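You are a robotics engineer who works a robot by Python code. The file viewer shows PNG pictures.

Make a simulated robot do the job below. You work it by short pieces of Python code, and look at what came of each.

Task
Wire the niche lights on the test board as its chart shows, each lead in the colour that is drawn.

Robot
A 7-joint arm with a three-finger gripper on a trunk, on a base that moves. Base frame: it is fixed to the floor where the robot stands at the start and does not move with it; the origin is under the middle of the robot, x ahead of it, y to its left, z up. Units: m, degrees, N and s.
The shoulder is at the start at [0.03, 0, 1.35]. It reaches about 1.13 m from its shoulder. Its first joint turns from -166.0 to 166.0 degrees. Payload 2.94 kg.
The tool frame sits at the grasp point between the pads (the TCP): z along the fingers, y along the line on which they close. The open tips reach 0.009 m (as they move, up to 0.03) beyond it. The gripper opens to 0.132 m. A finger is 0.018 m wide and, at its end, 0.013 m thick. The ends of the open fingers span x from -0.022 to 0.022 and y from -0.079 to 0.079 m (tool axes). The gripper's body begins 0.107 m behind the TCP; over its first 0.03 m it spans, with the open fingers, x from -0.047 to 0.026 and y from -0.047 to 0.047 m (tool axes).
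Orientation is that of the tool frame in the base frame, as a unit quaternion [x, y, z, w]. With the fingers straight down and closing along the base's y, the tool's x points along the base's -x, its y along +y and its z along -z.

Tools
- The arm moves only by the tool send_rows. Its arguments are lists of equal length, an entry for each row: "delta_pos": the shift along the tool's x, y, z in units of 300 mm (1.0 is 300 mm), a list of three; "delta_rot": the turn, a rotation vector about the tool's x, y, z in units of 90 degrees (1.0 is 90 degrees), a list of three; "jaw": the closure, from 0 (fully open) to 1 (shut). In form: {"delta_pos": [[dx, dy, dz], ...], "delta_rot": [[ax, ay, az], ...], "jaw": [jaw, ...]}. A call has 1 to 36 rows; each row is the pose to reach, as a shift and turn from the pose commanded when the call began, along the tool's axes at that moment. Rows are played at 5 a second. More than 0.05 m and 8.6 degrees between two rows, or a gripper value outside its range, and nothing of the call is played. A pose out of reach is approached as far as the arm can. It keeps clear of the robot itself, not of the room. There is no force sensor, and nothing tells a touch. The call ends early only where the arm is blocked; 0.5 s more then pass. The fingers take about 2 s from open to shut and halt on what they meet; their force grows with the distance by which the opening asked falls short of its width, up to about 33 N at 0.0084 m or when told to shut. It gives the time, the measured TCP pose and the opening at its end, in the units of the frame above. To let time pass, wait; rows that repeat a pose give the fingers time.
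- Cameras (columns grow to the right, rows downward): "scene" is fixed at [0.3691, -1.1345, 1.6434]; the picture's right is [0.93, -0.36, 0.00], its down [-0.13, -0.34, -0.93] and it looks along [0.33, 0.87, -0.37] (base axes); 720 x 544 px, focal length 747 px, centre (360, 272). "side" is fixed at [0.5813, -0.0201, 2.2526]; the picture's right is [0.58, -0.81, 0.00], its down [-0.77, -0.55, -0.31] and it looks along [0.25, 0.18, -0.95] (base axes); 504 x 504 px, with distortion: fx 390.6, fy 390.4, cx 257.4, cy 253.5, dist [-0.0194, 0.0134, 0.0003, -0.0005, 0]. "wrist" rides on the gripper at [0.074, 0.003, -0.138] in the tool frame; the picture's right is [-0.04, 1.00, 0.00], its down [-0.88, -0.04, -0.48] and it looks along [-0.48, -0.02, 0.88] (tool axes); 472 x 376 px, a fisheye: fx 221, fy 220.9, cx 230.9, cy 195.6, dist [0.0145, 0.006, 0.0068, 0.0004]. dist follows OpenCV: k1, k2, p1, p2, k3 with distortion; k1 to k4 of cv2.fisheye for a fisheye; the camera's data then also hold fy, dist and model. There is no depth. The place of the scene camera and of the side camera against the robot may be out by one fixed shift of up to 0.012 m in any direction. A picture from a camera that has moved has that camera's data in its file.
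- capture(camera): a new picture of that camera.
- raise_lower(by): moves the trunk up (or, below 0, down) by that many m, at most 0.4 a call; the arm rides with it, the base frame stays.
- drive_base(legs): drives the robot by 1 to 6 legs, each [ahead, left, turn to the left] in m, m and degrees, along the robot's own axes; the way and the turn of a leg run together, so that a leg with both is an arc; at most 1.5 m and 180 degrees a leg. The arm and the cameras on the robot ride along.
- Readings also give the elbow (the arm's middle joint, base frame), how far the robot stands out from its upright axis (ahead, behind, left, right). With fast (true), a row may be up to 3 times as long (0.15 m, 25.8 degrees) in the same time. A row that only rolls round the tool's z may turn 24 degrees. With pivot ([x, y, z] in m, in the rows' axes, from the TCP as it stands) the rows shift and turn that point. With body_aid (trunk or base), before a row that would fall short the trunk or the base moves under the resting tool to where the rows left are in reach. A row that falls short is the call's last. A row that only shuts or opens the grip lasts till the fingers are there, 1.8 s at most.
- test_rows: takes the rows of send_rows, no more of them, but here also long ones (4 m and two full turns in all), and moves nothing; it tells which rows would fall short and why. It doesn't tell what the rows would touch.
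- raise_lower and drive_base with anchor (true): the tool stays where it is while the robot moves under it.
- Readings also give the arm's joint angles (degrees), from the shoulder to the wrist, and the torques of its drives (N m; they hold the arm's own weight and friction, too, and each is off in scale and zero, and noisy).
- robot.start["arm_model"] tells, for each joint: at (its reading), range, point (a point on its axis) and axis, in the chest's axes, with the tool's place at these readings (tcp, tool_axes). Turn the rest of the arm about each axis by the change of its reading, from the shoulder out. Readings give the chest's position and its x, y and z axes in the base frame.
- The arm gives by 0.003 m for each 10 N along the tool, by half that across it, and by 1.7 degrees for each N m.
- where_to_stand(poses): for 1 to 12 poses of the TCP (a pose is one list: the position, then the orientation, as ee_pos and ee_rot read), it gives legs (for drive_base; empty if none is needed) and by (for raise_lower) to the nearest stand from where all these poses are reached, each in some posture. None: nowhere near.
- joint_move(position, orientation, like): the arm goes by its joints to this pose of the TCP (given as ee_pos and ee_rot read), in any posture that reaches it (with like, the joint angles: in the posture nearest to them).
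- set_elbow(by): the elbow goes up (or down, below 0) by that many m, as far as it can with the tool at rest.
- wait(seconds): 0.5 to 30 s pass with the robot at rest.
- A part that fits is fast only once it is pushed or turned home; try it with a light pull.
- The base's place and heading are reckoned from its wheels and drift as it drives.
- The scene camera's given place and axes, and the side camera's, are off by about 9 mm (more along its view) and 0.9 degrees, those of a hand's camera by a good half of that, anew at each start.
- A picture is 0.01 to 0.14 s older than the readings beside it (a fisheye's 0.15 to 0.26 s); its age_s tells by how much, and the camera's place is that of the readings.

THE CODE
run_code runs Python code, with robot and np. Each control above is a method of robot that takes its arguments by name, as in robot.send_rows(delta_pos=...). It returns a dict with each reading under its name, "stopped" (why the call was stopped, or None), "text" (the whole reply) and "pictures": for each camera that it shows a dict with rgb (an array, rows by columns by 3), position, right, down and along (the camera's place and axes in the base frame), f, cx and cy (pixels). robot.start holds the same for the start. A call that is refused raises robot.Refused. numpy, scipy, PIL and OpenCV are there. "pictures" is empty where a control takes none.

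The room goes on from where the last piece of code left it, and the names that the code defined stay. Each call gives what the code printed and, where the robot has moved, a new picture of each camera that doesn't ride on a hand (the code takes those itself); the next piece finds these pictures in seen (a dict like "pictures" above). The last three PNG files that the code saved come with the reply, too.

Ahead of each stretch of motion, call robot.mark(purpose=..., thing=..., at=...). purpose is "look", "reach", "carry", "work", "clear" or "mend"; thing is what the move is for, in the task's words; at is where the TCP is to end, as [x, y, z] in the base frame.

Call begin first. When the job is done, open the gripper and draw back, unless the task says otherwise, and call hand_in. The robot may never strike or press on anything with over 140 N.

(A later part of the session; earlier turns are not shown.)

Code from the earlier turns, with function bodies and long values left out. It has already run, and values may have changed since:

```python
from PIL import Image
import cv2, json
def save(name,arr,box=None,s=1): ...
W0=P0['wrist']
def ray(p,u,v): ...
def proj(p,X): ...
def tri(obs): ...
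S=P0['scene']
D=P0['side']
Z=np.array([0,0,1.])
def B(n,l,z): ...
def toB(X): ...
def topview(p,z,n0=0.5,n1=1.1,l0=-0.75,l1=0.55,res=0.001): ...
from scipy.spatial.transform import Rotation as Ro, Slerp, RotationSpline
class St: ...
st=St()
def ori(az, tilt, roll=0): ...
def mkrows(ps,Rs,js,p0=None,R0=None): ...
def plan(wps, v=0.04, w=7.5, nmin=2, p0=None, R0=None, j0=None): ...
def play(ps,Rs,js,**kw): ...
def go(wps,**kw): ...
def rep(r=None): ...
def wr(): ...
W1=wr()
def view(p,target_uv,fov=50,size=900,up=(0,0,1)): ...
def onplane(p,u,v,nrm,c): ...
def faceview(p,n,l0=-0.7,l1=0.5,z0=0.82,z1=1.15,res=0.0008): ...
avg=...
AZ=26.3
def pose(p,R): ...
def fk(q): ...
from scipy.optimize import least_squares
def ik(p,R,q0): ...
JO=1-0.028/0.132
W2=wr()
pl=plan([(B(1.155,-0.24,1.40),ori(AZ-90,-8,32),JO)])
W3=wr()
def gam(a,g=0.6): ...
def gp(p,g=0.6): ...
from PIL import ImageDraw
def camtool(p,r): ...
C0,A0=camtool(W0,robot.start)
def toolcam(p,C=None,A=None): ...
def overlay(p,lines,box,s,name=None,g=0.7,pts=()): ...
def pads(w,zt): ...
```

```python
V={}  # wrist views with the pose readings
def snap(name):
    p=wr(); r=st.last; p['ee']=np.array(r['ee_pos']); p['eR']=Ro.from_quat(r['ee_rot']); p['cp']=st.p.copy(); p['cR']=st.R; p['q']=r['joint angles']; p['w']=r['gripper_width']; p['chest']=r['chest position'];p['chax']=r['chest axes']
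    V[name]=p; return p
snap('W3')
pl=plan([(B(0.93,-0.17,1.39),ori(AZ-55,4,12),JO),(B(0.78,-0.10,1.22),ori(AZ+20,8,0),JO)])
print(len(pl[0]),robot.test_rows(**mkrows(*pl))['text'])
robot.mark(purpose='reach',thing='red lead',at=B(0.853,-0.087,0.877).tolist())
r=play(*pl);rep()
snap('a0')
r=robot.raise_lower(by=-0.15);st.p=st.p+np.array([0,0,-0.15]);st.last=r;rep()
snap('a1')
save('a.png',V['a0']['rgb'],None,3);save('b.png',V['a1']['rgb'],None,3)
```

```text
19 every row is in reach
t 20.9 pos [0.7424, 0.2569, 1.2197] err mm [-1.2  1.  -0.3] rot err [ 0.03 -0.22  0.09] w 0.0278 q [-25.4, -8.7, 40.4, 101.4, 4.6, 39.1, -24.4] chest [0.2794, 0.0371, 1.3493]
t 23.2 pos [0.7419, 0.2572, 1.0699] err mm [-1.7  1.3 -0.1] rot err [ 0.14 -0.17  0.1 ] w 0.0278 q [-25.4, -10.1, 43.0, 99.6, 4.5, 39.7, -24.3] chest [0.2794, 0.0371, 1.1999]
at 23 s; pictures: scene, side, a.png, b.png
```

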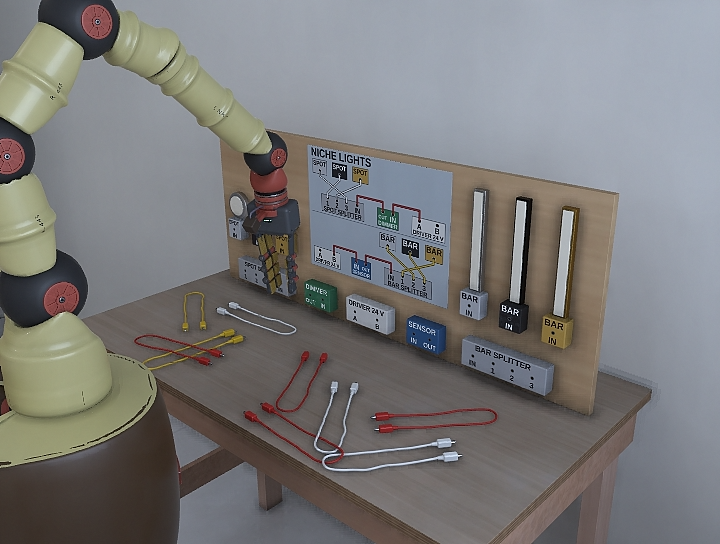

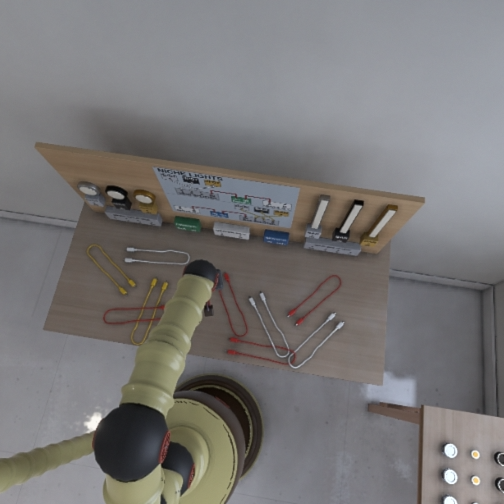

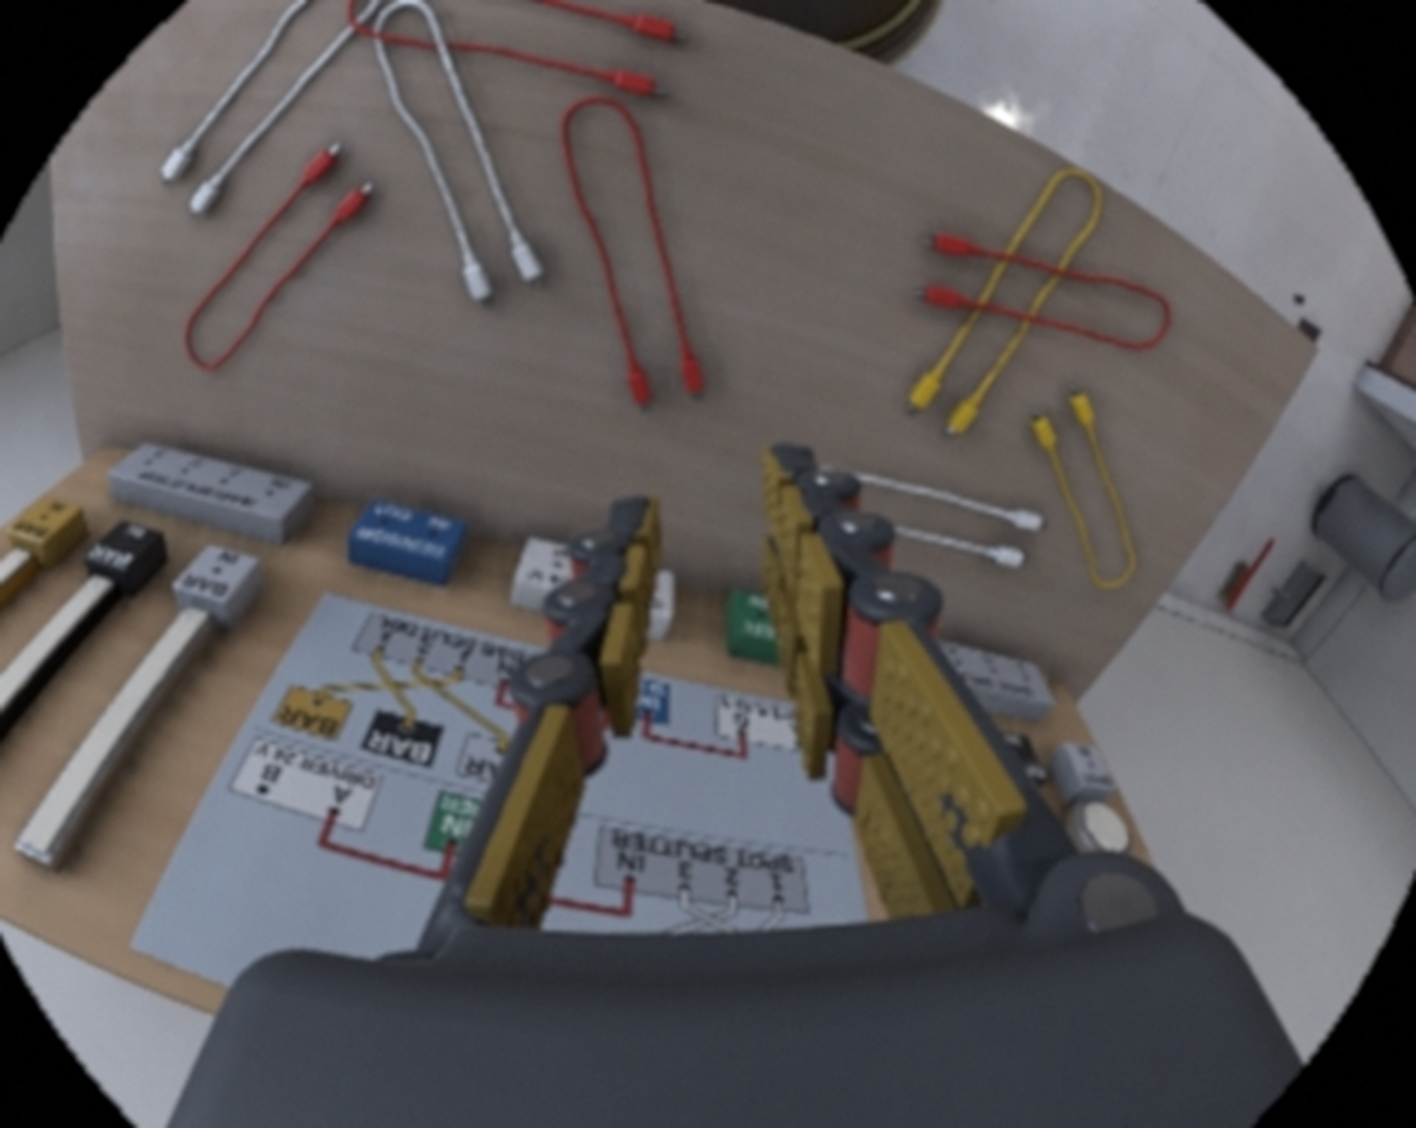

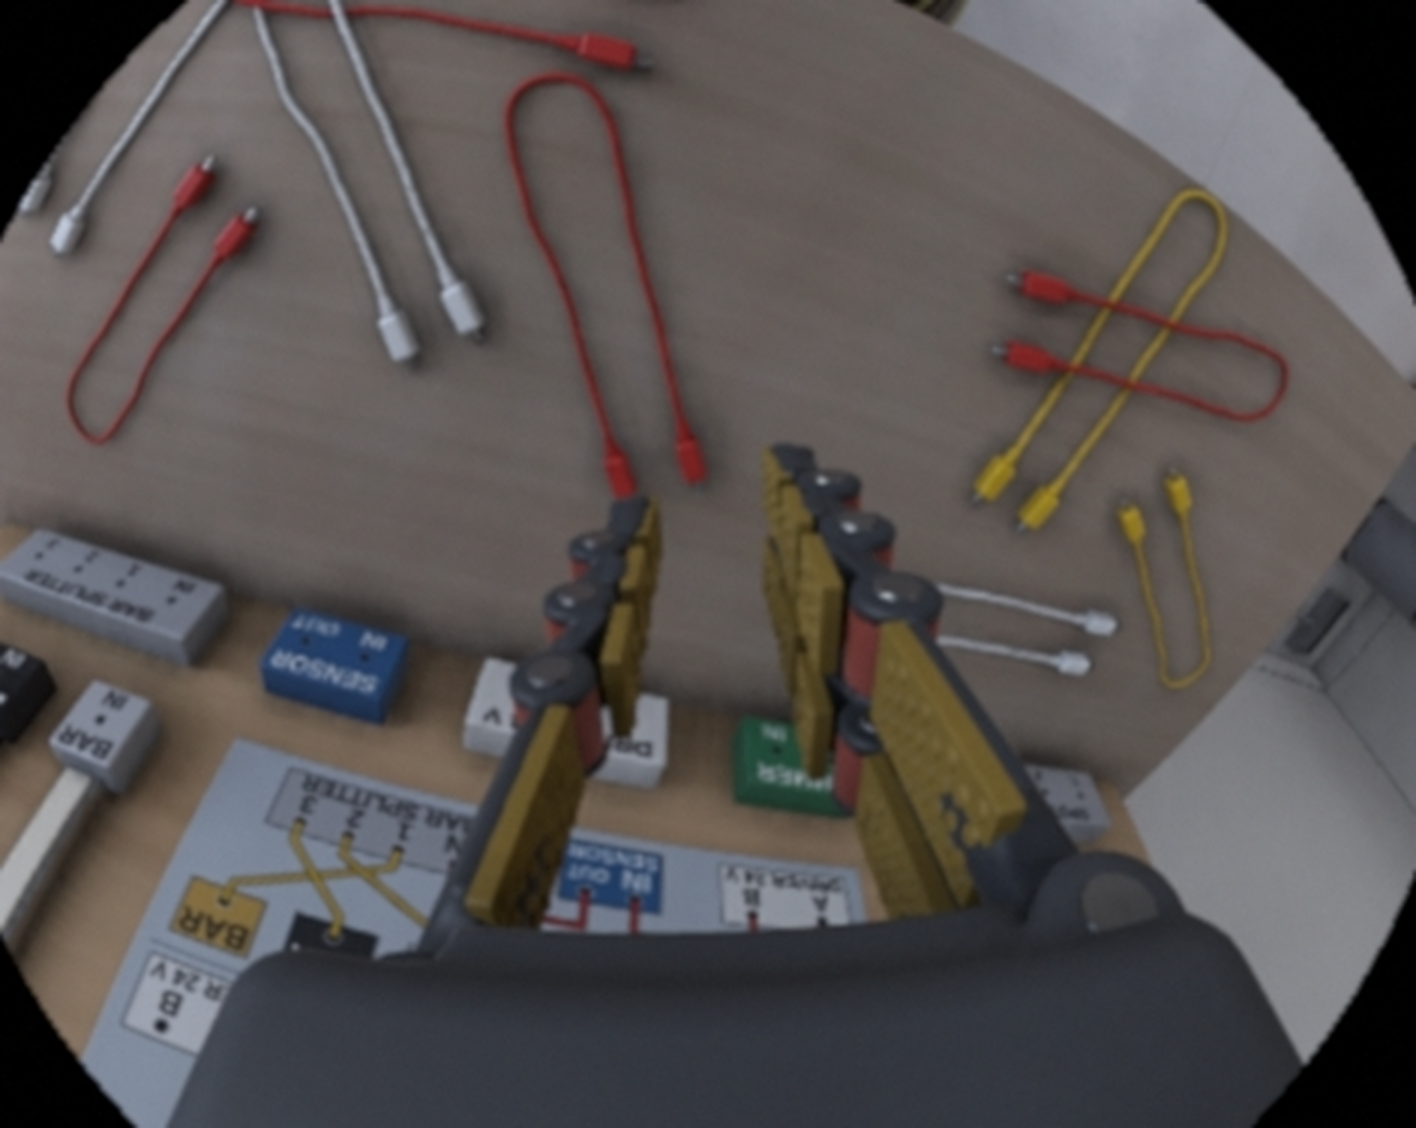

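```python
def ct(p): 
    R=p['eR'];return R.inv().apply(p['position']-p['ee']),Ro.from_matrix(R.inv().apply(np.array([p['right'],p['down'],p['along']])).T)
Rc0=Ro.from_matrix(A0.T)
for k,p in V.items():
    c,R=ct(p);print(k,c*1000,(R*Rc0.inv()).as_rotvec(degrees=True))
p=wr();print(p['position']-V['a1']['position'],np.abs(p['rgb'].astype(int)-V['a1']['rgb']).mean())
r=robot.capture(camera='wrist');print(r['text'],r['taken'])
def rect(p,c,z,half=0.06,res=0.0002,az=AZ):
    a=np.radians(az);f=np.array([np.cos(a),np.sin(a),0]);lf=np.array([-np.sin(a),np.cos(a),0])
    t=np.arange(-half,half,res);c=np.array([c[0],c[1],z])
    G=c-t[:,None,None]*f-t[None,:,None]*lf
    uv=proj(p,G).astype(np.float32);return cv2.remap(p['rgb'],uv[...,0],uv[...,1],cv2.INTER_CUBIC)
save('a.png',np.hstack([rect(V[k],B(0.80,-0.24,0),0.852) for k in ('a0','a1')]))
save('b.png',V['a1']['rgb'],(170,0,230,35),20)
```

```text
W3 [  73.6653    3.1931 -137.7208] [0.1408 0.2166 0.0872]
a0 [  75.1266    3.8888 -137.3893] [ 0.0865  0.0987 -0.0033]
a1 [  73.7356    4.3855 -138.367 ] [0.1371 0.1759 0.0412]
[0. 0. 0.] 2.5219227070561367
taken
at 23 s; pictures: a.png, b.png
```

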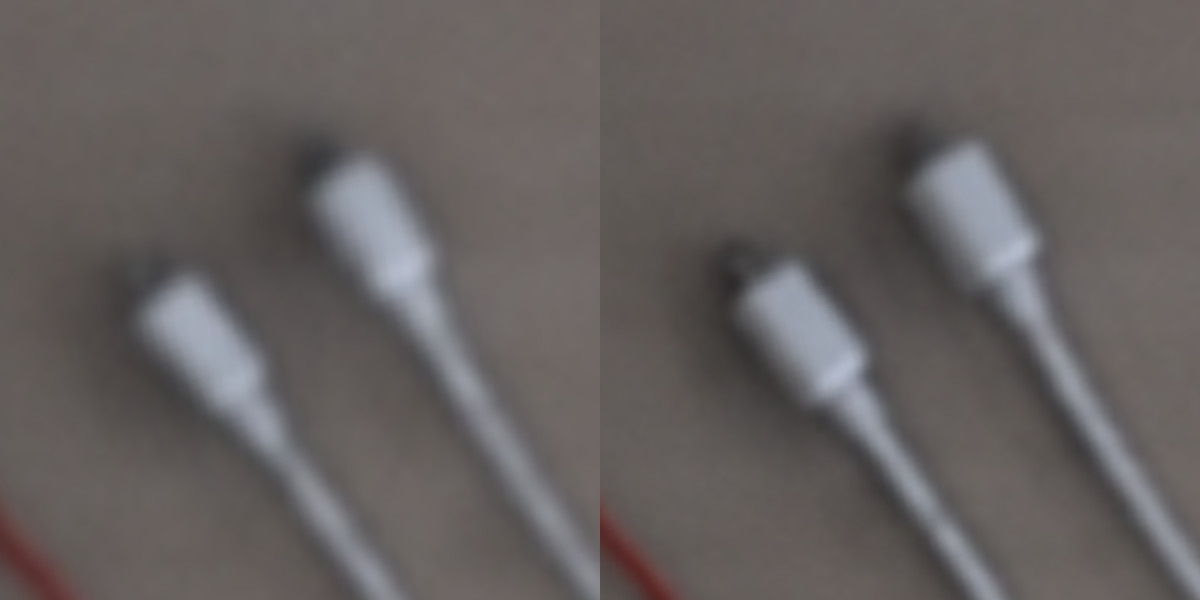

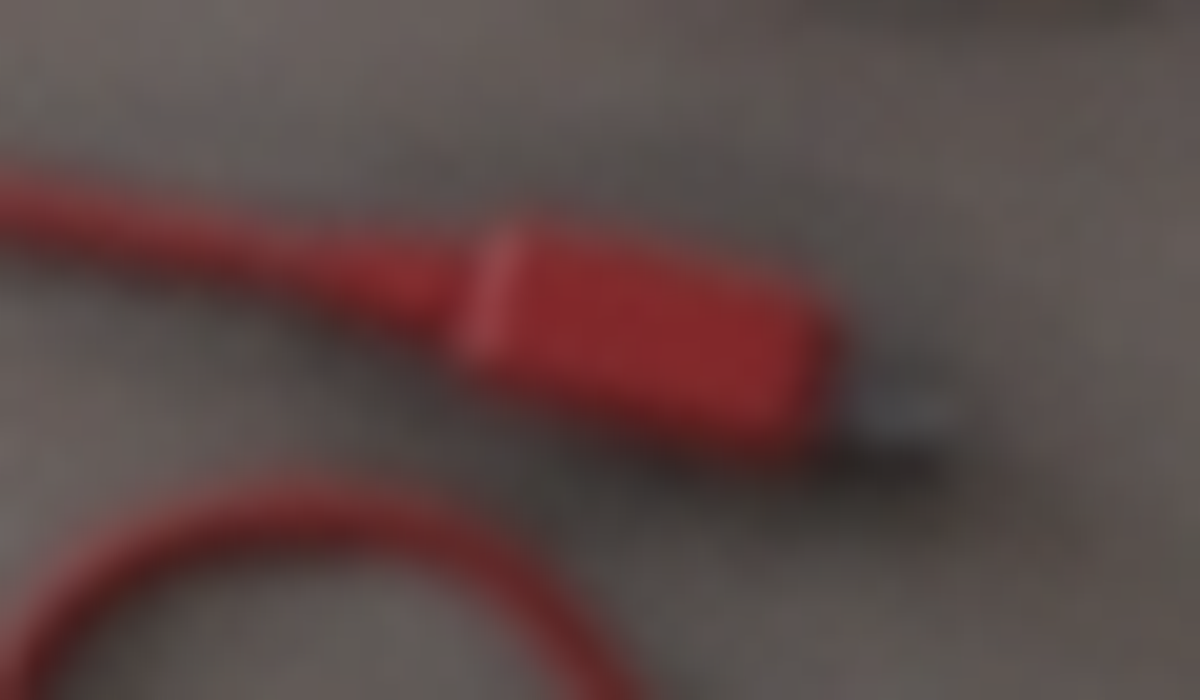

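```python
from scipy.special import ndtr
from scipy.ndimage import gaussian_filter, map_coordinates
DIM=dict(Lb=0.024,hw=0.006,Lp=0.010,rp=0.0026,Lbt=0.012,rb0=0.0038,rb1=0.0024,rc=0.002)
def sdpoly(uv,U):
    h=cv2.convexHull(uv.astype(np.float32),returnPoints=False)[:,0];P=uv[h]
    if len(P)<3: return np.full(len(U),-50.)
    E=np.roll(P,-1,0)-P; le=np.maximum((E**2).sum(1),1e-12)
    Dv=U[:,None,:]-P[None]; t=np.clip((Dv*E).sum(2)/le,0,1)
    d=np.sqrt(((Dv-t[...,None]*E)**2).sum(2)).min(1)
    cr=E[:,0]*Dv[...,1]-E[:,1]*Dv[...,0]; ins=(cr>=0).all(1)|(cr<=0).all(1)
    return np.where(ins,d,-d)
_a=np.linspace(0,2*np.pi,12,endpoint=False)
def ring(x,r): return np.stack([np.full(12,x),r*np.cos(_a),r*np.sin(_a)],1)
def parts(dm):
    Lb,hw=dm['Lb'],dm['hw']
    box=np.array([[x,y,z] for x in(-Lb,0) for y in(-hw,hw) for z in(-hw,hw)])
    return dict(box=box,pin=np.vstack([ring(0,dm['rp']),ring(dm['Lp'],dm['rp'])]),boot=np.vstack([ring(-Lb,dm['rb0']),ring(-Lb-dm['Lbt'],dm['rb1'])]),cab=np.vstack([ring(-Lb-dm['Lbt'],dm['rc']),ring(-Lb-dm['Lbt']-0.02,dm['rc'])]))
def basis(cam,X,R,U,dm,sig):
    pt=parts(dm); uv={k:proj(cam,R.apply(v)+X) for k,v in pt.items()}
    sd={k:sdpoly(v,U) for k,v in uv.items()}; c={k:ndtr(v/sig) for k,v in sd.items()}
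    cl=R.inv().apply(np.array(cam['position'])-X); b=pt['box']
    bt=np.maximum(c['boot'],c['cab'])
    if cl[0]<-dm['Lb']: body=c['box']*(1-bt); 
    else: body=c['box']; bt=bt*(1-c['box'])
    pin=c['pin']*(1-c['box']) if cl[0]<0 else c['pin']
    if cl[0]>=0: body=body*(1-pin)
    k=2 if abs(cl[2])>=abs(cl[1]) else 1; o=3-k
    top=ndtr(sdpoly(uv['box'][b[:,k]*np.sign(cl[k])>0],U)/sig)
    end=ndtr(sdpoly(uv['box'][(b[:,0]<-0.001) if cl[0]<-dm['Lb']/2 else (b[:,0]>-0.001)],U)/sig)*(1-top)
    top=np.minimum(top,body); end=np.minimum(end,body-top)
    bg=np.clip(1-body-bt-pin,0,1); m=U.mean(0); s=np.ptp(U,axis=0).max()/2; du=(U-m)/s
    sdd=np.maximum(np.maximum(sd['box'],sd['boot']),np.maximum(sd['cab'],sd['pin'])); sh=np.exp(np.minimum(sdd,0)/(0.22*s))*bg
    return np.stack([top,end,body-top-end,bt,pin,bg,bg*du[:,0],bg*du[:,1],sh,sh*du[:,0],sh*du[:,1]],1)
def region(cam,X,R,dm,grow=4.5,mask=None):
    pt=parts(dm);uv=proj(cam,R.apply(np.vstack([pt['box'],pt['pin'],pt['boot'][:12],ring(-dm['Lb']-0.007,0.003)]))+X)
    a=np.floor(uv.min(0)-grow-1).astype(int);b=np.ceil(uv.max(0)+grow+1).astype(int);H,Wd=cam['rgb'].shape[:2]
    U=np.array([(u,v) for v in range(max(a[1],0),min(b[1],H)) for u in range(max(a[0],0),min(b[0],Wd))],float)
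    U=U[sdpoly(uv,U)>-grow]
    if mask is not None: U=U[~mask[U[:,1].astype(int),U[:,0].astype(int)]]
    return U,cam['rgb'][U[:,1].astype(int),U[:,0].astype(int)].astype(float)
def resid(cam,X,R,U,I,dm,sig):
    A=basis(cam,X,R,U,dm,sig)
    Reg=np.zeros((2,A.shape[1]));Reg[0,[0,1]]=[.15,-.15];Reg[1,[0,2]]=[.15,-.15]
    co=np.linalg.solve(A.T@A+Reg.T@Reg+1e-4*np.eye(A.shape[1]),A.T@I); return (A@co-I)
def yawR(az,pitch=0,roll=0): return Ro.from_euler('ZYX',[az,pitch,roll],degrees=True)
def fitplug(cams,X0,az0,free=(0,1,3),dm=None,masks=None,sig=1.0,pitch=0,roll=0,iters=2,grow=4.5):
    # X = centre of the body's front face; params mm and degrees
    dm=dict(dm or DIM); x=np.r_[np.array(X0)*1000,az0,pitch,roll,dm['Lb']*1000,dm['hw']*1000,sig];free=list(free)
    for it in range(iters):
        regs=[region(c,x[:3]/1000,yawR(*x[3:6]),dm,grow,None if masks is None else masks[i]) for i,c in enumerate(cams)]
        def f(d):
            y=x.copy();y[free]+=d;dd=dict(dm,Lb=y[6]/1000,hw=y[7]/1000)
            return np.concatenate([resid(c,y[:3]/1000,yawR(*y[3:6]),U,I,dd,y[8]).ravel() for c,(U,I) in zip(cams,regs)])
        def jac(d):
            return np.stack([(f(d+0.03*e)-f(d-0.03*e))/0.06 for e in np.eye(len(free))],1)
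        s=least_squares(f,np.zeros(len(free)),jac=jac,loss='soft_l1',f_scale=6,max_nfev=25,xtol=1e-3,ftol=1e-4); x[free]+=s.x
    return x,np.sqrt(np.mean(s.fun**2))
def pluglines(X,R,dm=None,col=(0,255,255)):
    dm=dm or DIM;Lb,h=dm['Lb'],dm['hw'];o=[]
    for ln in ([(-Lb,-h,h),(0,-h,h),(0,h,h),(-Lb,h,h),(-Lb,-h,h)],[(-Lb,-h,h),(-Lb,-h,-h),(-Lb,h,-h),(-Lb,h,h)],[(0,-h,h),(0,-h,-h),(-Lb,-h,-h)],[(0,h,h),(0,h,-h),(-Lb,h,-h)],[(0,0,0),(dm['Lp'],0,0)]):
        o.append((R.apply(np.array(ln))+X,col))
    rr=ring(dm['Lp'],dm['rp']);o.append((R.apply(np.vstack([rr,rr[:1]]))+X,col));return o
# rough plugs (n,l,az_rel) in the wrist frame
PL={'R2a':(0.853,-0.087,28),'R2b':(0.877,-0.123,28),'W2a':(0.802,-0.230,33),'W2b':(0.828,-0.265,33),'R4a':(0.785,-0.377,145),'R4b':(0.757,-0.411,145),'W3a':(0.794,-0.52,-38),'W3b':(0.767,-0.554,-38),'R3a':(0.657,-0.19,90),'R3b':(0.614,-0.19,90),'R1a':(0.727,0.075,-80),'R1b':(0.685,0.068,-80),'Y2a':(0.813,0.138,-5),'Y2b':(0.806,0.096,-5),'Y1a':(0.797,0.219,-125),'Y1b':(0.763,0.244,-125),'W1a':(0.922,0.261,93),'W1b':(0.879,0.256,93)}
def front(n,l,a,z=0.852): return B(n,l,z)+yawR(AZ+a).apply([0.012,0,0])
ln=sum([pluglines(front(*v),yawR(AZ+v[2])) for v in PL.values()],[])
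overlay(V['a1'],ln,(0,0,472,260),3,'a.png');overlay(V['a0'],ln,(0,0,472,260),3,'b.png')
```

```text
at 23 s; pictures: a.png, b.png
```

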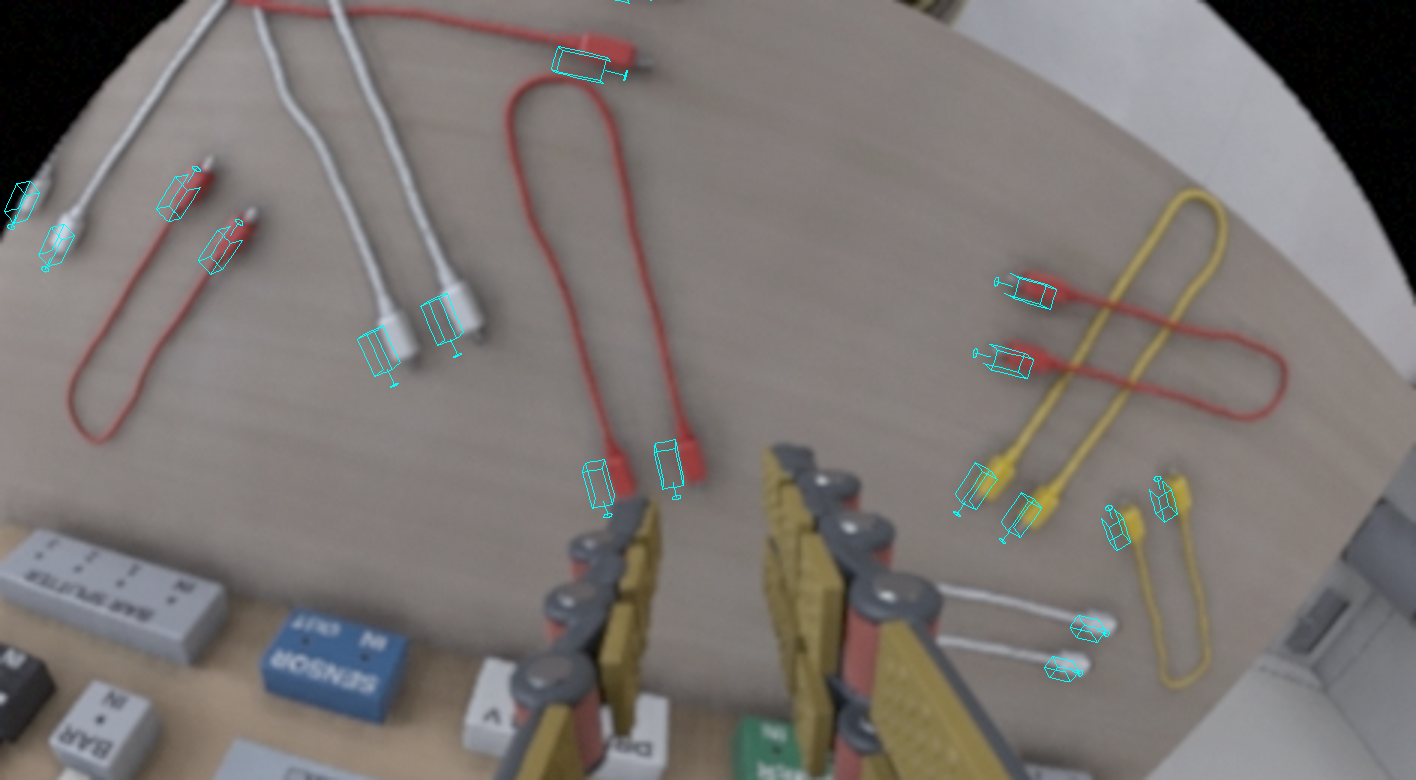

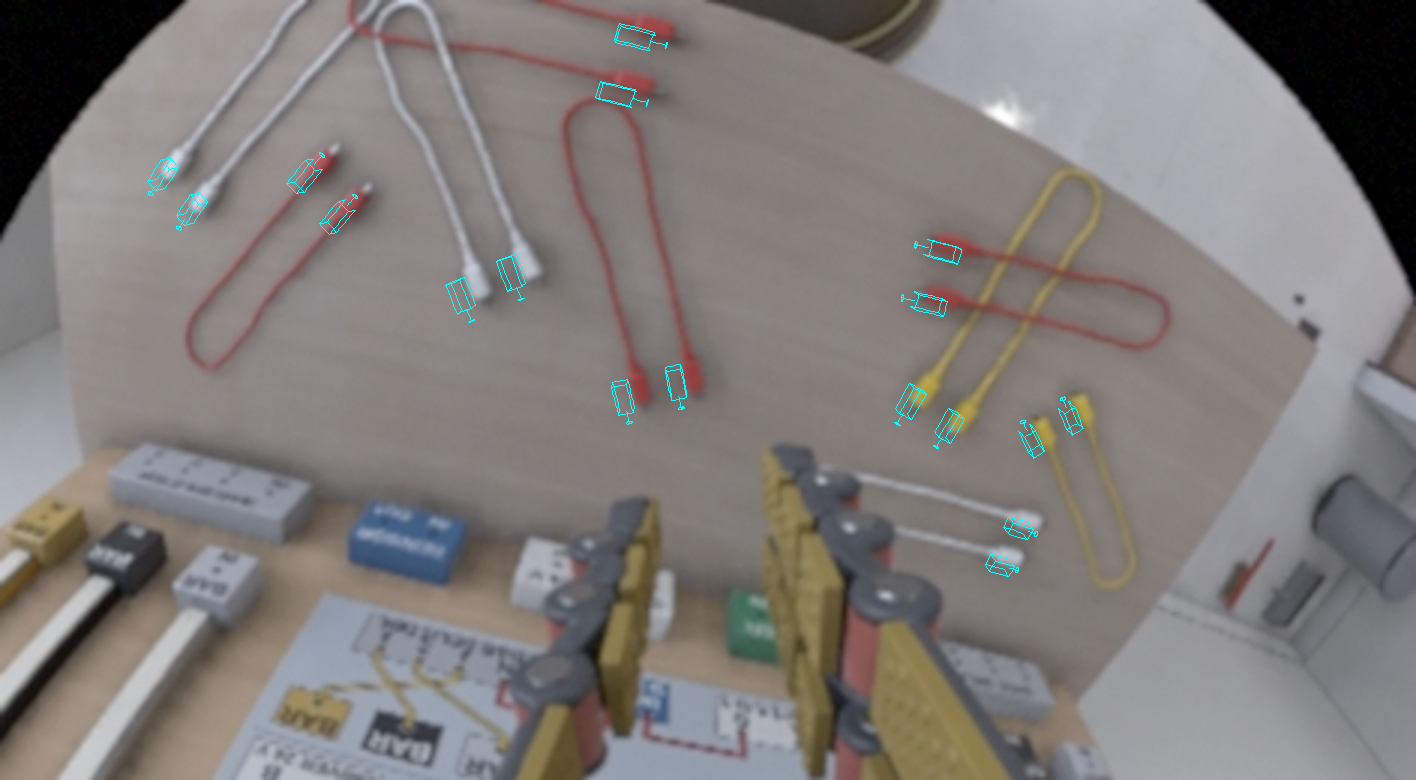

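```python
def addpose(p,ee,q,cp,cR): p['ee']=np.array(ee);p['eR']=Ro.from_quat(q);p['cp']=cp;p['cR']=cR
V['W2']=W2; W2['ee']=np.array([0.9866,0.5979,1.4091]); W2['cR']=ori(AZ-90,-8,32); W2['eR']=Ro.from_rotvec([0.01,-0.26,-0.02],degrees=True)*W2['cR']; W2['cp']=B(1.15,0.10,1.41)
Cn=np.array([0.0742,0.0033,-0.1380]); Rn=Ro.from_rotvec([0.1,0.12,0.03],degrees=True)*Rc0   # nominal mount
def toolpose(p):
    # mean of the ee reading and the pose implied by the camera data
    Rw=Ro.from_matrix(np.array([p['right'],p['down'],p['along']]).T); R1=Rw*Rn.inv(); R=Ro.concatenate([R1,p['eR']]).mean()
    p1=p['position']-R.apply(Cn); return (p1+p['ee'])/2,R
def mk(p,pos,R):
    q=dict(p);q['position']=pos;q['right'],q['down'],q['along']=R.as_matrix().T;return q
def camR(p): return Ro.from_matrix(np.array([p['right'],p['down'],p['along']]).T)
ob={'W2':dict(Y2a=(66,461),Y2b=(68,506),W1a=(151,306),W1b=(112,322),Y1a=(37,381),R2a=(162,669),R2b=(193,696),W2a=(166,798),W2b=(197,819),R4a=(204,899),R4b=(196,919),R3a=(42,794),Y3a=(477,748)),
'W3':dict(R2a=(80,331),R2b=(106,364),W2a=(55,496),W2b=(86,526),R4a=(81,646),R4b=(70,682),W3a=(137,768),W3b=(127,800),Y3a=(421,464),Y3b=(461,459)),
'a0':dict(W3b=(178,163),W3a=(206,197),R4b=(321,164),R4a=(351,204),W2b=(477,281),W2a=(527,261),R2b=(640,385),R2a=(692,373),R3a=(634,82),R3b=(655,27),R1b=(950,244),R1a=(941,296),Y2b=(926,391),Y2a=(963,416),Y1a=(1043,431),Y1b=(1081,409),W1b=(1026,518),W1a=(1008,555),barS=(217,570)),
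'a1':dict(W3a=(67,233),R4b=(194,184),R4a=(236,233),W2b=(398,337),W2a=(461,308),R2a=(691,459),R3a=(607,51),R1b=(1043,287),R1a=(1027,357),Y2b=(995,478),Y2a=(1039,507),Y1a=(1131,522),Y1b=(1178,494),W1b=(1100,622),W1a=(1073,662),BS3=(38,555),BS2=(79,568),BS1=(121,584),BSIN=(172,601),SENOUT=(305,640),SENIN=(364,657),DIMIN=(777,749),barS=(100,719),SS1=(1081,796),SS2=(1042,791)),
'S':dict(Y1b=(370,653),Y1a=(406,651),W1b=(441,622),W1a=(465,610),Y2a=(457,666),Y2b=(475,678),R1a=(432,706),R1b=(408,722),R2a=(610,712),R2b=(647,714),W2a=(668,774),W2b=(708,775),R3a=(535,815),R3b=(501,831),R4a=(762,832),R4b=(772,857),W3a=(888,886),W3b=(901,913),SS1=(490,541),SS2=(512,549),SS3=(535,557),SSIN=(561,566),DIMOUT=(620,586),DIMIN=(645,595),A=(710,623),B=(754,640),SENIN=(828,668),SENOUT=(860,680),BSIN=(945,712),BS1=(986,727),BS2=(1025,741),BS3=(1064,757),spS=(469,459),spB=(513,474),spG=(564,490),barS=(938,611),barB=(1018,637),barG=(1105,665)),
'D':dict(Y1b=(325,562),Y1a=(357,535),W1a=(352,418),W1b=(345,456),Y2a=(435,532),Y2b=(471,546),R1a=(474,621),R1b=(476,661),R2a=(650,528),R2b=(688,515),W2a=(777,600),W2b=(814,584),R3a=(712,735),R3b=(706,777),R4a=(917,640),R4b=(944,670),W3a=(1056,654),W3b=(1085,683))}
OB={}
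for k,d in ob.items():
    s={'S':2,'D':3.5}.get(k,3);off=np.array([30,130]) if k=='D' else 0
    OB[k]={n:np.array(uv)/s-0.5+off for n,uv in d.items()}
PL['Y3a']=(1.173,-0.275,90);PL['Y3b']=(1.214,-0.275,90)
SK=dict(SS1=.341,SS2=.295,SS3=.25,SSIN=.198,DIMOUT=.085,DIMIN=.04,A=-.07,B=-.14,SENIN=-.249,SENOUT=-.294,BSIN=-.408,BS1=-.458,BS2=-.504,BS3=-.549,spS=.378,spB=.281,spG=.186,barS=-.391,barB=-.487,barG=-.583)
UP=('spS','spB','spG','barS','barB','barG')
def blob(img,uv,rad=3.0,sg0=1.2):
    u0,v0=np.round(uv).astype(int);R=int(np.ceil(rad))+1
    U=np.array([(u,v) for v in range(v0-R,v0+R+1) for u in range(u0-R,u0+R+1) if np.hypot(u-uv[0],v-uv[1])<=rad],float)
    I=img[U[:,1].astype(int),U[:,0].astype(int)].astype(float).sum(1)/3
    def f(x):
        g=np.exp(-((U-x[:2])**2).sum(1)/(2*x[2]**2));A=np.stack([g,np.ones(len(U))],1);c=np.linalg.lstsq(A,I,rcond=None)[0];return A@c-I
    s=least_squares(f,np.r_[uv,sg0],bounds=(np.r_[uv-2,0.5],np.r_[uv+2,3.5]));return s.x[:2]
for k,img in (('S',avg),('a1',V['a1']['rgb']),('a0',V['a0']['rgb'])):
    im=S['rgb'] if k=='S' else img
    for n in OB[k]:
        if n in SK and n not in('spB','barB'): OB[k][n]=blob(im,OB[k][n],2.6)
FING=[((0.009,-0.066,0.009),(247,203),5,(100,140),0),((-0.009,-0.066,0.009),(270,303),5,(100,140),0),((0.022,0.066,0.009),(1138,85),5,(100,140),0),((0.004,0.066,0.009),(1123,190),5,(100,140),0),((-0.004,0.066,0.009),(1113,245),5,(100,140),0),((-0.022,0.066,0.009),(1100,332),5,(100,140),0),
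((0.009,-0.0139,0.0297),(343,308),10,(185,135),1),((-0.009,-0.0139,0.0297),(357,495),10,(185,135),1),((0.022,0.0139,0.0297),(695,138),10,(185,135),1),((0.004,0.0139,0.0297),(697,340),10,(185,135),1),((-0.004,0.0139,0.0297),(698,440),10,(185,135),1),((-0.022,0.0139,0.0297),(699,625),10,(185,135),1)]
class Cal: pass
cal=Cal()
def sockpos(n,g,l):  # g: heading, face n at l=-0.1, z low, z up (deg, mm)
    a=np.radians(g[0]);nn=np.array([np.cos(a),np.sin(a),0]);ll=np.array([-np.sin(a),np.cos(a),0])
    return B(g[1]/1000,-0.1,(g[3] if n in UP else g[2])/1000)+ll*(l/1000+0.1)
def BA(verbose=True):
    wv=[k for k in OB if k not in('S','D')]; pn=sorted({n for d in OB.values() for n in d if n not in SK}); sn=list(SK)
    tp={k:toolpose(V[k]) for k in wv}
    x0=np.r_[np.zeros(18),852,AZ,1020,905,1015,np.zeros(6*len(wv)),np.array([B(PL[n][0],PL[n][1],0)[:2]*1000 for n in pn]).ravel(),[SK[n]*1000 for n in sn]]
    def unpack(x):
        C=Cn+x[:3]/1000;Rc=Ro.from_rotvec(x[3:6],degrees=True)*Rn;cams={};i=23
        for k in wv:
            p,R=tp[k];p=p+x[i:i+3]/1000;R=Ro.from_rotvec(x[i+3:i+6],degrees=True)*R;cams[k]=mk(V[k],p+R.apply(C),R*Rc);i+=6
        for k,c,j in(('S',S,6),('D',D,12)): cams[k]=mk(c,c['position']+x[j:j+3]/1000,Ro.from_rotvec(x[j+3:j+6],degrees=True)*camR(c))
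        P={n:np.r_[x[i+2*a:i+2*a+2],x[18]]/1000 for a,n in enumerate(pn)};i+=2*len(pn)
        for a,n in enumerate(sn):P[n]=sockpos(n,x[19:23],x[i+a])
        return C,Rc,cams,P
    def f(x):
        C,Rc,cams,P=unpack(x);r=[]
        for k,d in OB.items(): r.append(((proj(cams[k],np.array([P[n] for n in d]))-np.array(list(d.values())))/0.3).ravel())
        tc=mk(W3,C,Rc)
        r.append(np.concatenate([(proj(tc,np.array(X))-(np.array(uv)/s-0.5+o))/0.8 for X,uv,s,o,_ in FING]))
        r.append(x[:18]/np.r_[[5]*3,[.6]*3,[15]*3,[1]*3,[15]*3,[1]*3]); r.append(x[23:23+6*len(wv)]/np.tile([.5,.5,.5,.08,.08,.08],len(wv)))
        return np.concatenate(r)
    s=least_squares(f,x0,loss='soft_l1',f_scale=1.5);x=s.x
    cal.C,cal.Rc,cal.cams,cal.P=unpack(x);cal.x=x;cal.zp=x[18]/1000;cal.g=x[19:23]
    sd=np.sqrt(np.diag(np.linalg.inv(s.jac.T@s.jac)))
    if verbose:
        print('hand',x[:6],sd[:6]);print('S',x[6:12],'D',x[12:18]);print('zplug,board',x[18:23],sd[18:23]);print(x[23:23+6*len(wv)].reshape(-1,6))
        for k,d in OB.items(): print(k,np.sqrt(np.mean((proj(cal.cams[k],np.array([cal.P[n] for n in d]))-np.array(list(d.values())))**2)))
        tc=mk(W3,cal.C,cal.Rc);print(np.array([(proj(tc,np.array(X))-(np.array(uv)/s-0.5+o)) for X,uv,s,o,_ in FING]).T)
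BA()
for n in cal.P: print(n,toB(cal.P[n]),end='; ')
```

```text
hand [-3.5594 -3.9085  1.6291  0.2903 -0.032   0.4901] [0.4533 0.3729 0.6598 0.0751 0.1035 0.1181]
S [ 7.9815  8.0077 -6.7258  0.0693  0.3834 -0.5501] D [  8.0017  -1.1701 -12.7665  -0.1893  -0.4341  -0.3005]
zplug,board [ 851.8176   26.2397 1021.8478  899.5119 1009.9179] [1.3847 0.1564 0.9742 1.5218 1.2948]
[[ 0.356  -0.0552 -0.2315 -0.0237 -0.1417  0.0142]
 [-0.2469  0.3237  0.0332  0.178   0.0835 -0.0153]
 [ 0.1706  0.3324  1.3815  0.029  -0.0596 -0.0138]
 [-0.2896 -0.8189 -0.5657 -0.0523 -0.0132  0.0129]]
W2 0.37986004633631965
W3 0.18549891926876486
a0 0.2610592697764104
a1 0.39437622858485427
S 0.49989318401417865
D 0.21567601867318187
[[ 0.3277  0.5418 -0.3685 -0.1507  0.5104 -0.0449  0.3126  0.5126 -0.403  -0.3205 -0.3428 -0.3591]
 [-0.6289  0.1289 -1.2887  0.2528 -1.3073  1.1593 -0.0183  1.4566 -0.1503  1.0119  0.0198  0.6112]]
R1a [0.7264 0.0777 0.8518]; R1b [0.686  0.0673 0.8518]; R2a [ 0.8502 -0.0827  0.8518]; R2b [ 0.8718 -0.1189  0.8518]; R3a [ 0.6517 -0.1841  0.8518]; R3b [ 0.6098 -0.1825  0.8518]; R4a [ 0.7771 -0.3716  0.8518]; R4b [ 0.7507 -0.4042  0.8518]; W1a [0.919  0.258  0.8518]; W1b [0.8771 0.2536 0.8518]; W2a [ 0.7966 -0.2257  0.8518]; W2b [ 0.8204 -0.26    0.8518]; W3a [ 0.786  -0.5137  0.8518]; W3b [ 0.7595 -0.5467  0.8518]; Y1a [0.7945 0.2183 0.8518]; Y1b [0.7612 0.244  0.8518]; Y2a [0.8101 0.1393 0.8518]; Y2b [0.8025 0.0981 0.8518]; Y3a [ 1.1647 -0.2723  0.8518]; Y3b [ 1.2062 -0.2741  0.8518]; SS1 [1.0223 0.3289 0.8995]; SS2 [1.0222 0.2796 0.8995]; SS3 [1.0222 0.238  0.8995]; SSIN [1.0222 0.188  0.8995]; DIMOUT [1.022  0.0772 0.8995]; DIMIN [1.022  0.0329 0.8995]; A [ 1.0219 -0.0773  0.8995]; B [ 1.0218 -0.1466  0.8995]; SENIN [ 1.0217 -0.2553  0.8995]; SENOUT [ 1.0216 -0.2996  0.8995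]; BSIN [ 1.0215 -0.4127  0.8995]; BS1 [ 1.0215 -0.4626  0.8995]; BS2 [ 1.0214 -0.5077  0.8995]; BS3 [ 1.0214 -0.553   0.8995]; spS [1.0223 0.3633 1.0099]; spB [1.0222 0.2712 1.0099]; spG [1.0221 0.1727 1.0099]; barS [ 1.0215 -0.3972  1.0099]; barB [ 1.0214 -0.4914  1.0099]; barG [ 1.0213 -0.5878  1.0099];
at 23 s; pictures: none, as the robot has not moved
```

```python
def ccam(p,dp=0,dR=None):
    pos,R=toolpose(p);pos=pos+dp
    if dR is not None:R=dR*R
    return mk(p,pos+R.apply(cal.C),R*cal.Rc)
def fmask(p,w=None,grow=2.5):
    # pixels covered by the fingers
    w=p['w'] if w is None else w; tc=mk(p,cal.C,cal.Rc); zt=tipz(w)
    U=np.stack(np.meshgrid(np.arange(472),np.arange(376)),-1).reshape(-1,2).astype(float);m=np.zeros(len(U),bool)
    for x0,x1,sg in((-0.009,0.009,-1),(0.004,0.022,1),(-0.022,-0.004,1)):
        for z0,z1,th in((zt-0.02,zt,0.013),(zt-0.07,zt-0.02,0.019)):
            v=np.array([(x,sg*(w/2+y),z) for x in(x0,x1) for y in(0,th) for z in(z0,z1)]);uv=proj(tc,v)
            k=((U>uv.min(0)-5)&(U<uv.max(0)+5)).all(1); m[k]|=sdpoly(uv,U[k])>-grow
    return m.reshape(376,472)
def tipz(w): return 0.030-(0.060-np.sqrt(0.060**2-((w-0.040)/2)**2))
print(tipz(0.132),tipz(0.028),tipz(0.012))
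def snap(name,n=3):
    ps=[wr() for _ in range(n)];p=ps[-1];p['rgb']=np.mean([q['rgb'] for q in ps[(1 if n>2 else 0):]],0).round().astype(np.uint8)
    r=st.last; p['ee']=np.array(r['ee_pos']); p['eR']=Ro.from_quat(r['ee_rot']); p['cp']=st.p.copy(); p['cR']=st.R; p['q']=r['joint angles']; p['w']=r['gripper_width']; p['chest']=r['chest position'];p['chax']=r['chest axes']
    V[name]=p; return p
TILT=8.;MARG=0.0015;CLR=0.0008
def grasp_pose(X,az,tilt=None,marg=None):
    t=np.radians(TILT if tilt is None else tilt);f=yawR(az).apply([1,0,0.]);m=MARG if marg is None else marg
    p=X-f*(0.022*np.cos(t)+tipz(0.011)*np.sin(t)+m); p[2]=X[2]-DIM['hw']+0.022*abs(np.sin(t))+tipz(0.028)*np.cos(t)+CLR
    return p,ori(az,np.degrees(t))
c1=ccam(V['a1']);c0=ccam(V['a0'])
X0=cal.P['R2a']+yawR(AZ+28).apply([0.012,0,0])
x,e=fitplug([c1],X0,AZ+28,free=(0,1,3,6,7,8));print(x,e)
gp_,gR=grasp_pose(x[:3]/1000,x[3]);pre=gp_-gR.apply([0,0,0.035])
robot.mark(purpose='reach',thing='red lead',at=gp_.tolist())
r=go([(pre,gR,JO)]);rep();p=snap('a2',4)
c2=ccam(p);overlay(c2,pluglines(x[:3]/1000,yawR(x[3])),(170,120,310,240),8,'a.png');save('b.png',p['rgb'],None,3)
```

```text
0.008522720568516447 0.029699246226397198 0.028343808583259286
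[805.0695 312.6868 851.8176  56.4919   0.       0.      23.2437   6.3821   1.6734] 3.721574320617146
t 25.4 pos [0.7871, 0.2887, 0.9115] err mm [-0.3  2.8 -2.2] rot err [-0.38 -0.01 -0.14] w 0.0278 q [-25.8, 8.6, 49.8, 88.2, 8.5, 26.6, -38.0] chest [0.2808, 0.0374, 1.2]
at 25 s; pictures: scene, side, a.png, b.png
```

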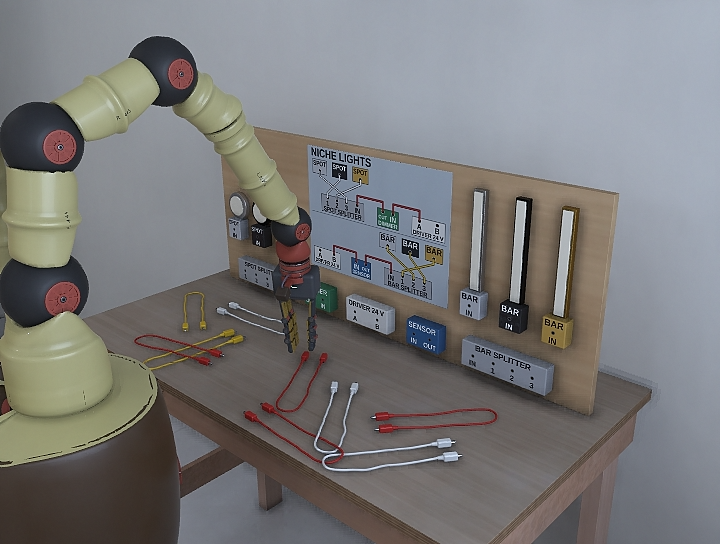

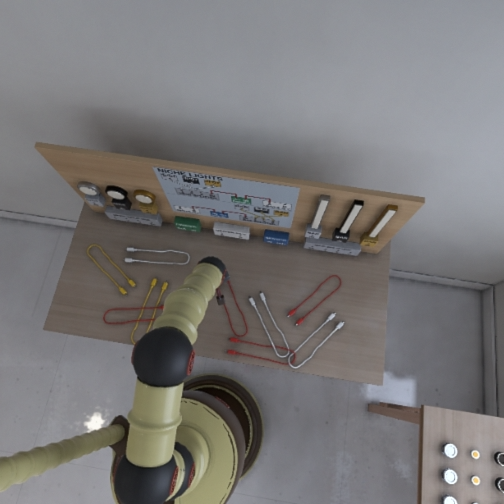

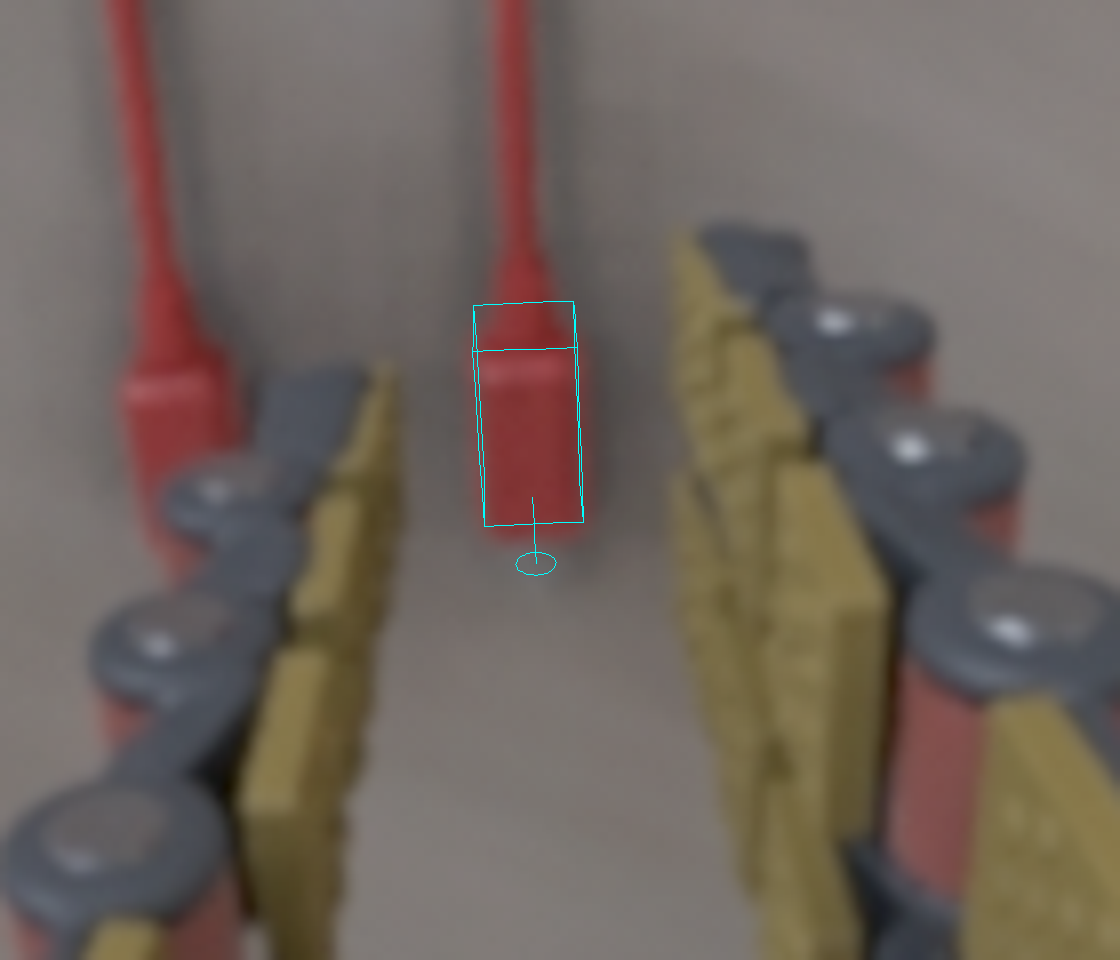

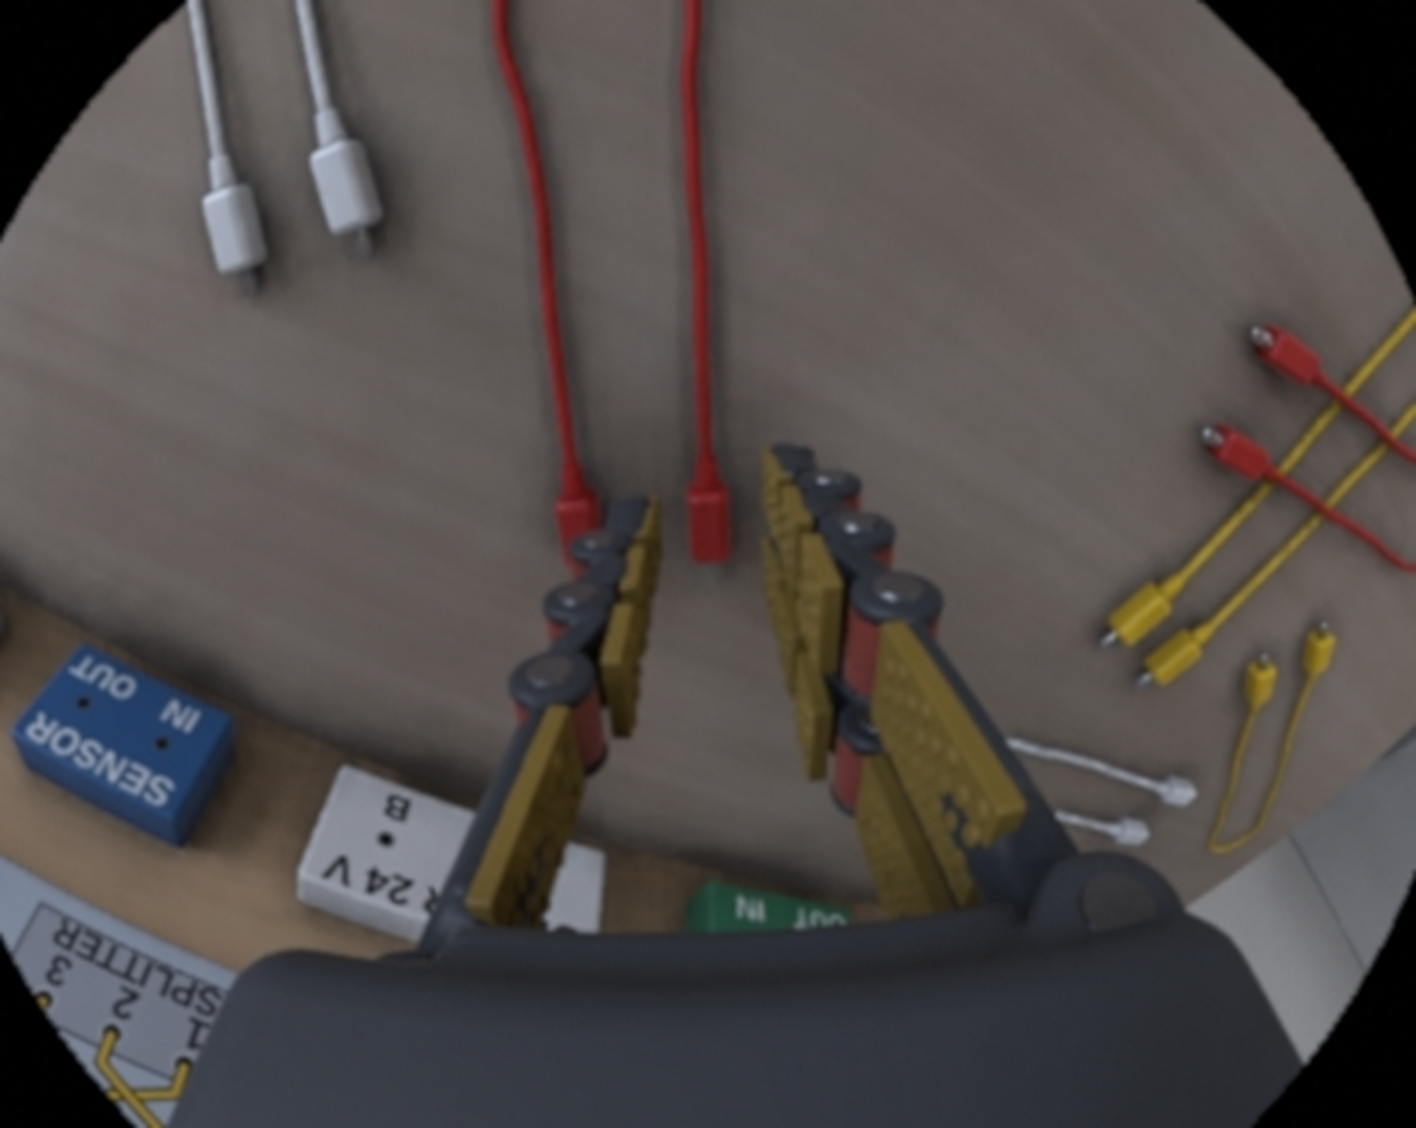

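```python
MA=fmask(V['a2'])
OB['a2']={n:np.array(uv)/3-0.5 for n,uv in dict(W2b=(235,225),W2a=(346,185),R2a=(709,520),R1b=(1290,357),R1a=(1240,452),Y2b=(1140,613),Y2a=(1174,656),Y1a=(1261,682),Y1b=(1319,652),SENOUT=(83,703),SENIN=(161,743),B=(386,839)).items()}
for n in ('SENOUT','SENIN','B'): OB['a2'][n]=blob(V['a2']['rgb'],OB['a2'][n],4,1.8)
BA(False)
AZP={}
for n in ('W2a','W2b','R2a','R1a','Y2b'):
    a=AZ+PL[n][2];x,e=fitplug([cal.cams['a2']],cal.P[n]+yawR(a).apply([0.012,0,0]),a,free=(0,1,3,6,7,8),masks=[MA]);print(n,x,e)
```

```text
W2a [819.9861 162.3606 852.5024  64.0207   0.       0.      24.2649   5.6385   1.2329] 8.550758126946615
W2b [856.9151 141.1161 852.5024  58.6602   0.       0.      24.5537   5.477    1.1814] 9.57881475718709
R2a [805.5189 312.5289 852.5024  56.9415   0.       0.      24.7952   7.1832   2.3303] 4.399608300716533
R1a [624.6808 382.8711 852.5024 -52.1166   0.       0.      22.3225   5.3583   1.2772] 7.516774253373541
Y2b [688.8392 446.3844 852.5024  14.5991   0.       0.      23.7394   5.0932   1.3449] 7.791167224783725
at 25 s; pictures: none, as the robot has not moved
```

```python
p=snap('a2',12)
def chans(p,box,s=10):
    y=cv2.cvtColor(p['rgb'],cv2.COLOR_RGB2YCrCb).astype(float)[box[1]:box[3],box[0]:box[2]];rgb=p['rgb'].astype(float)[box[1]:box[3],box[0]:box[2]]
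    o=[]
    for c in (y[...,0],y[...,1],rgb[...,0],rgb[...,1]):
        c=(c-c.min())/np.ptp(c)*255;o.append(cv2.resize(c,None,fx=s,fy=s,interpolation=cv2.INTER_CUBIC))
    return np.clip(np.hstack(o),0,255).astype(np.uint8)
save('a.png',np.vstack([chans(p,(221,140,253,200)),chans(p,(99,30,131,92))]))
print(p['rgb'][176,226:248].T)
print(p['rgb'][152:196,236].T)
```

```text
[[60 63 72 85 93 96 96 96 96 97 97 97 96 93 86 81 77 64 51 47 49 53]
 [55 54 52 48 39 30 27 26 27 27 27 27 27 26 23 25 32 35 36 40 44 48]
 [54 53 51 48 39 30 27 26 27 28 27 27 27 26 23 24 32 34 35 39 42 46]]
[[ 86  91  98 101 101 101 100 100  99  97  96  98 109 118 118 110 100  96  96  97  97  97  97  97  97  97  96  96  96  96  96  96  97  93  88  82  76  71  71
   73  76  78  79  79]
 [ 24  23  25  26  26  25  24  24  24  23  21  22  31  40  41  35  28  26  26  27  27  27  27  27  27  27  27  27  27  26  27  27  27  29  35  47  59  65  69
   71  73  74  74  73]
 [ 23  23  25  26  25  24  24  24  24  23  22  23  33  42  43  36  29  27  26  27  27  27  27  27  27  27  27  27  27  27  27  27  27  29  35  47  59  66  70
   72  72  72  71  70]]
at 25 s; pictures: a.png
```

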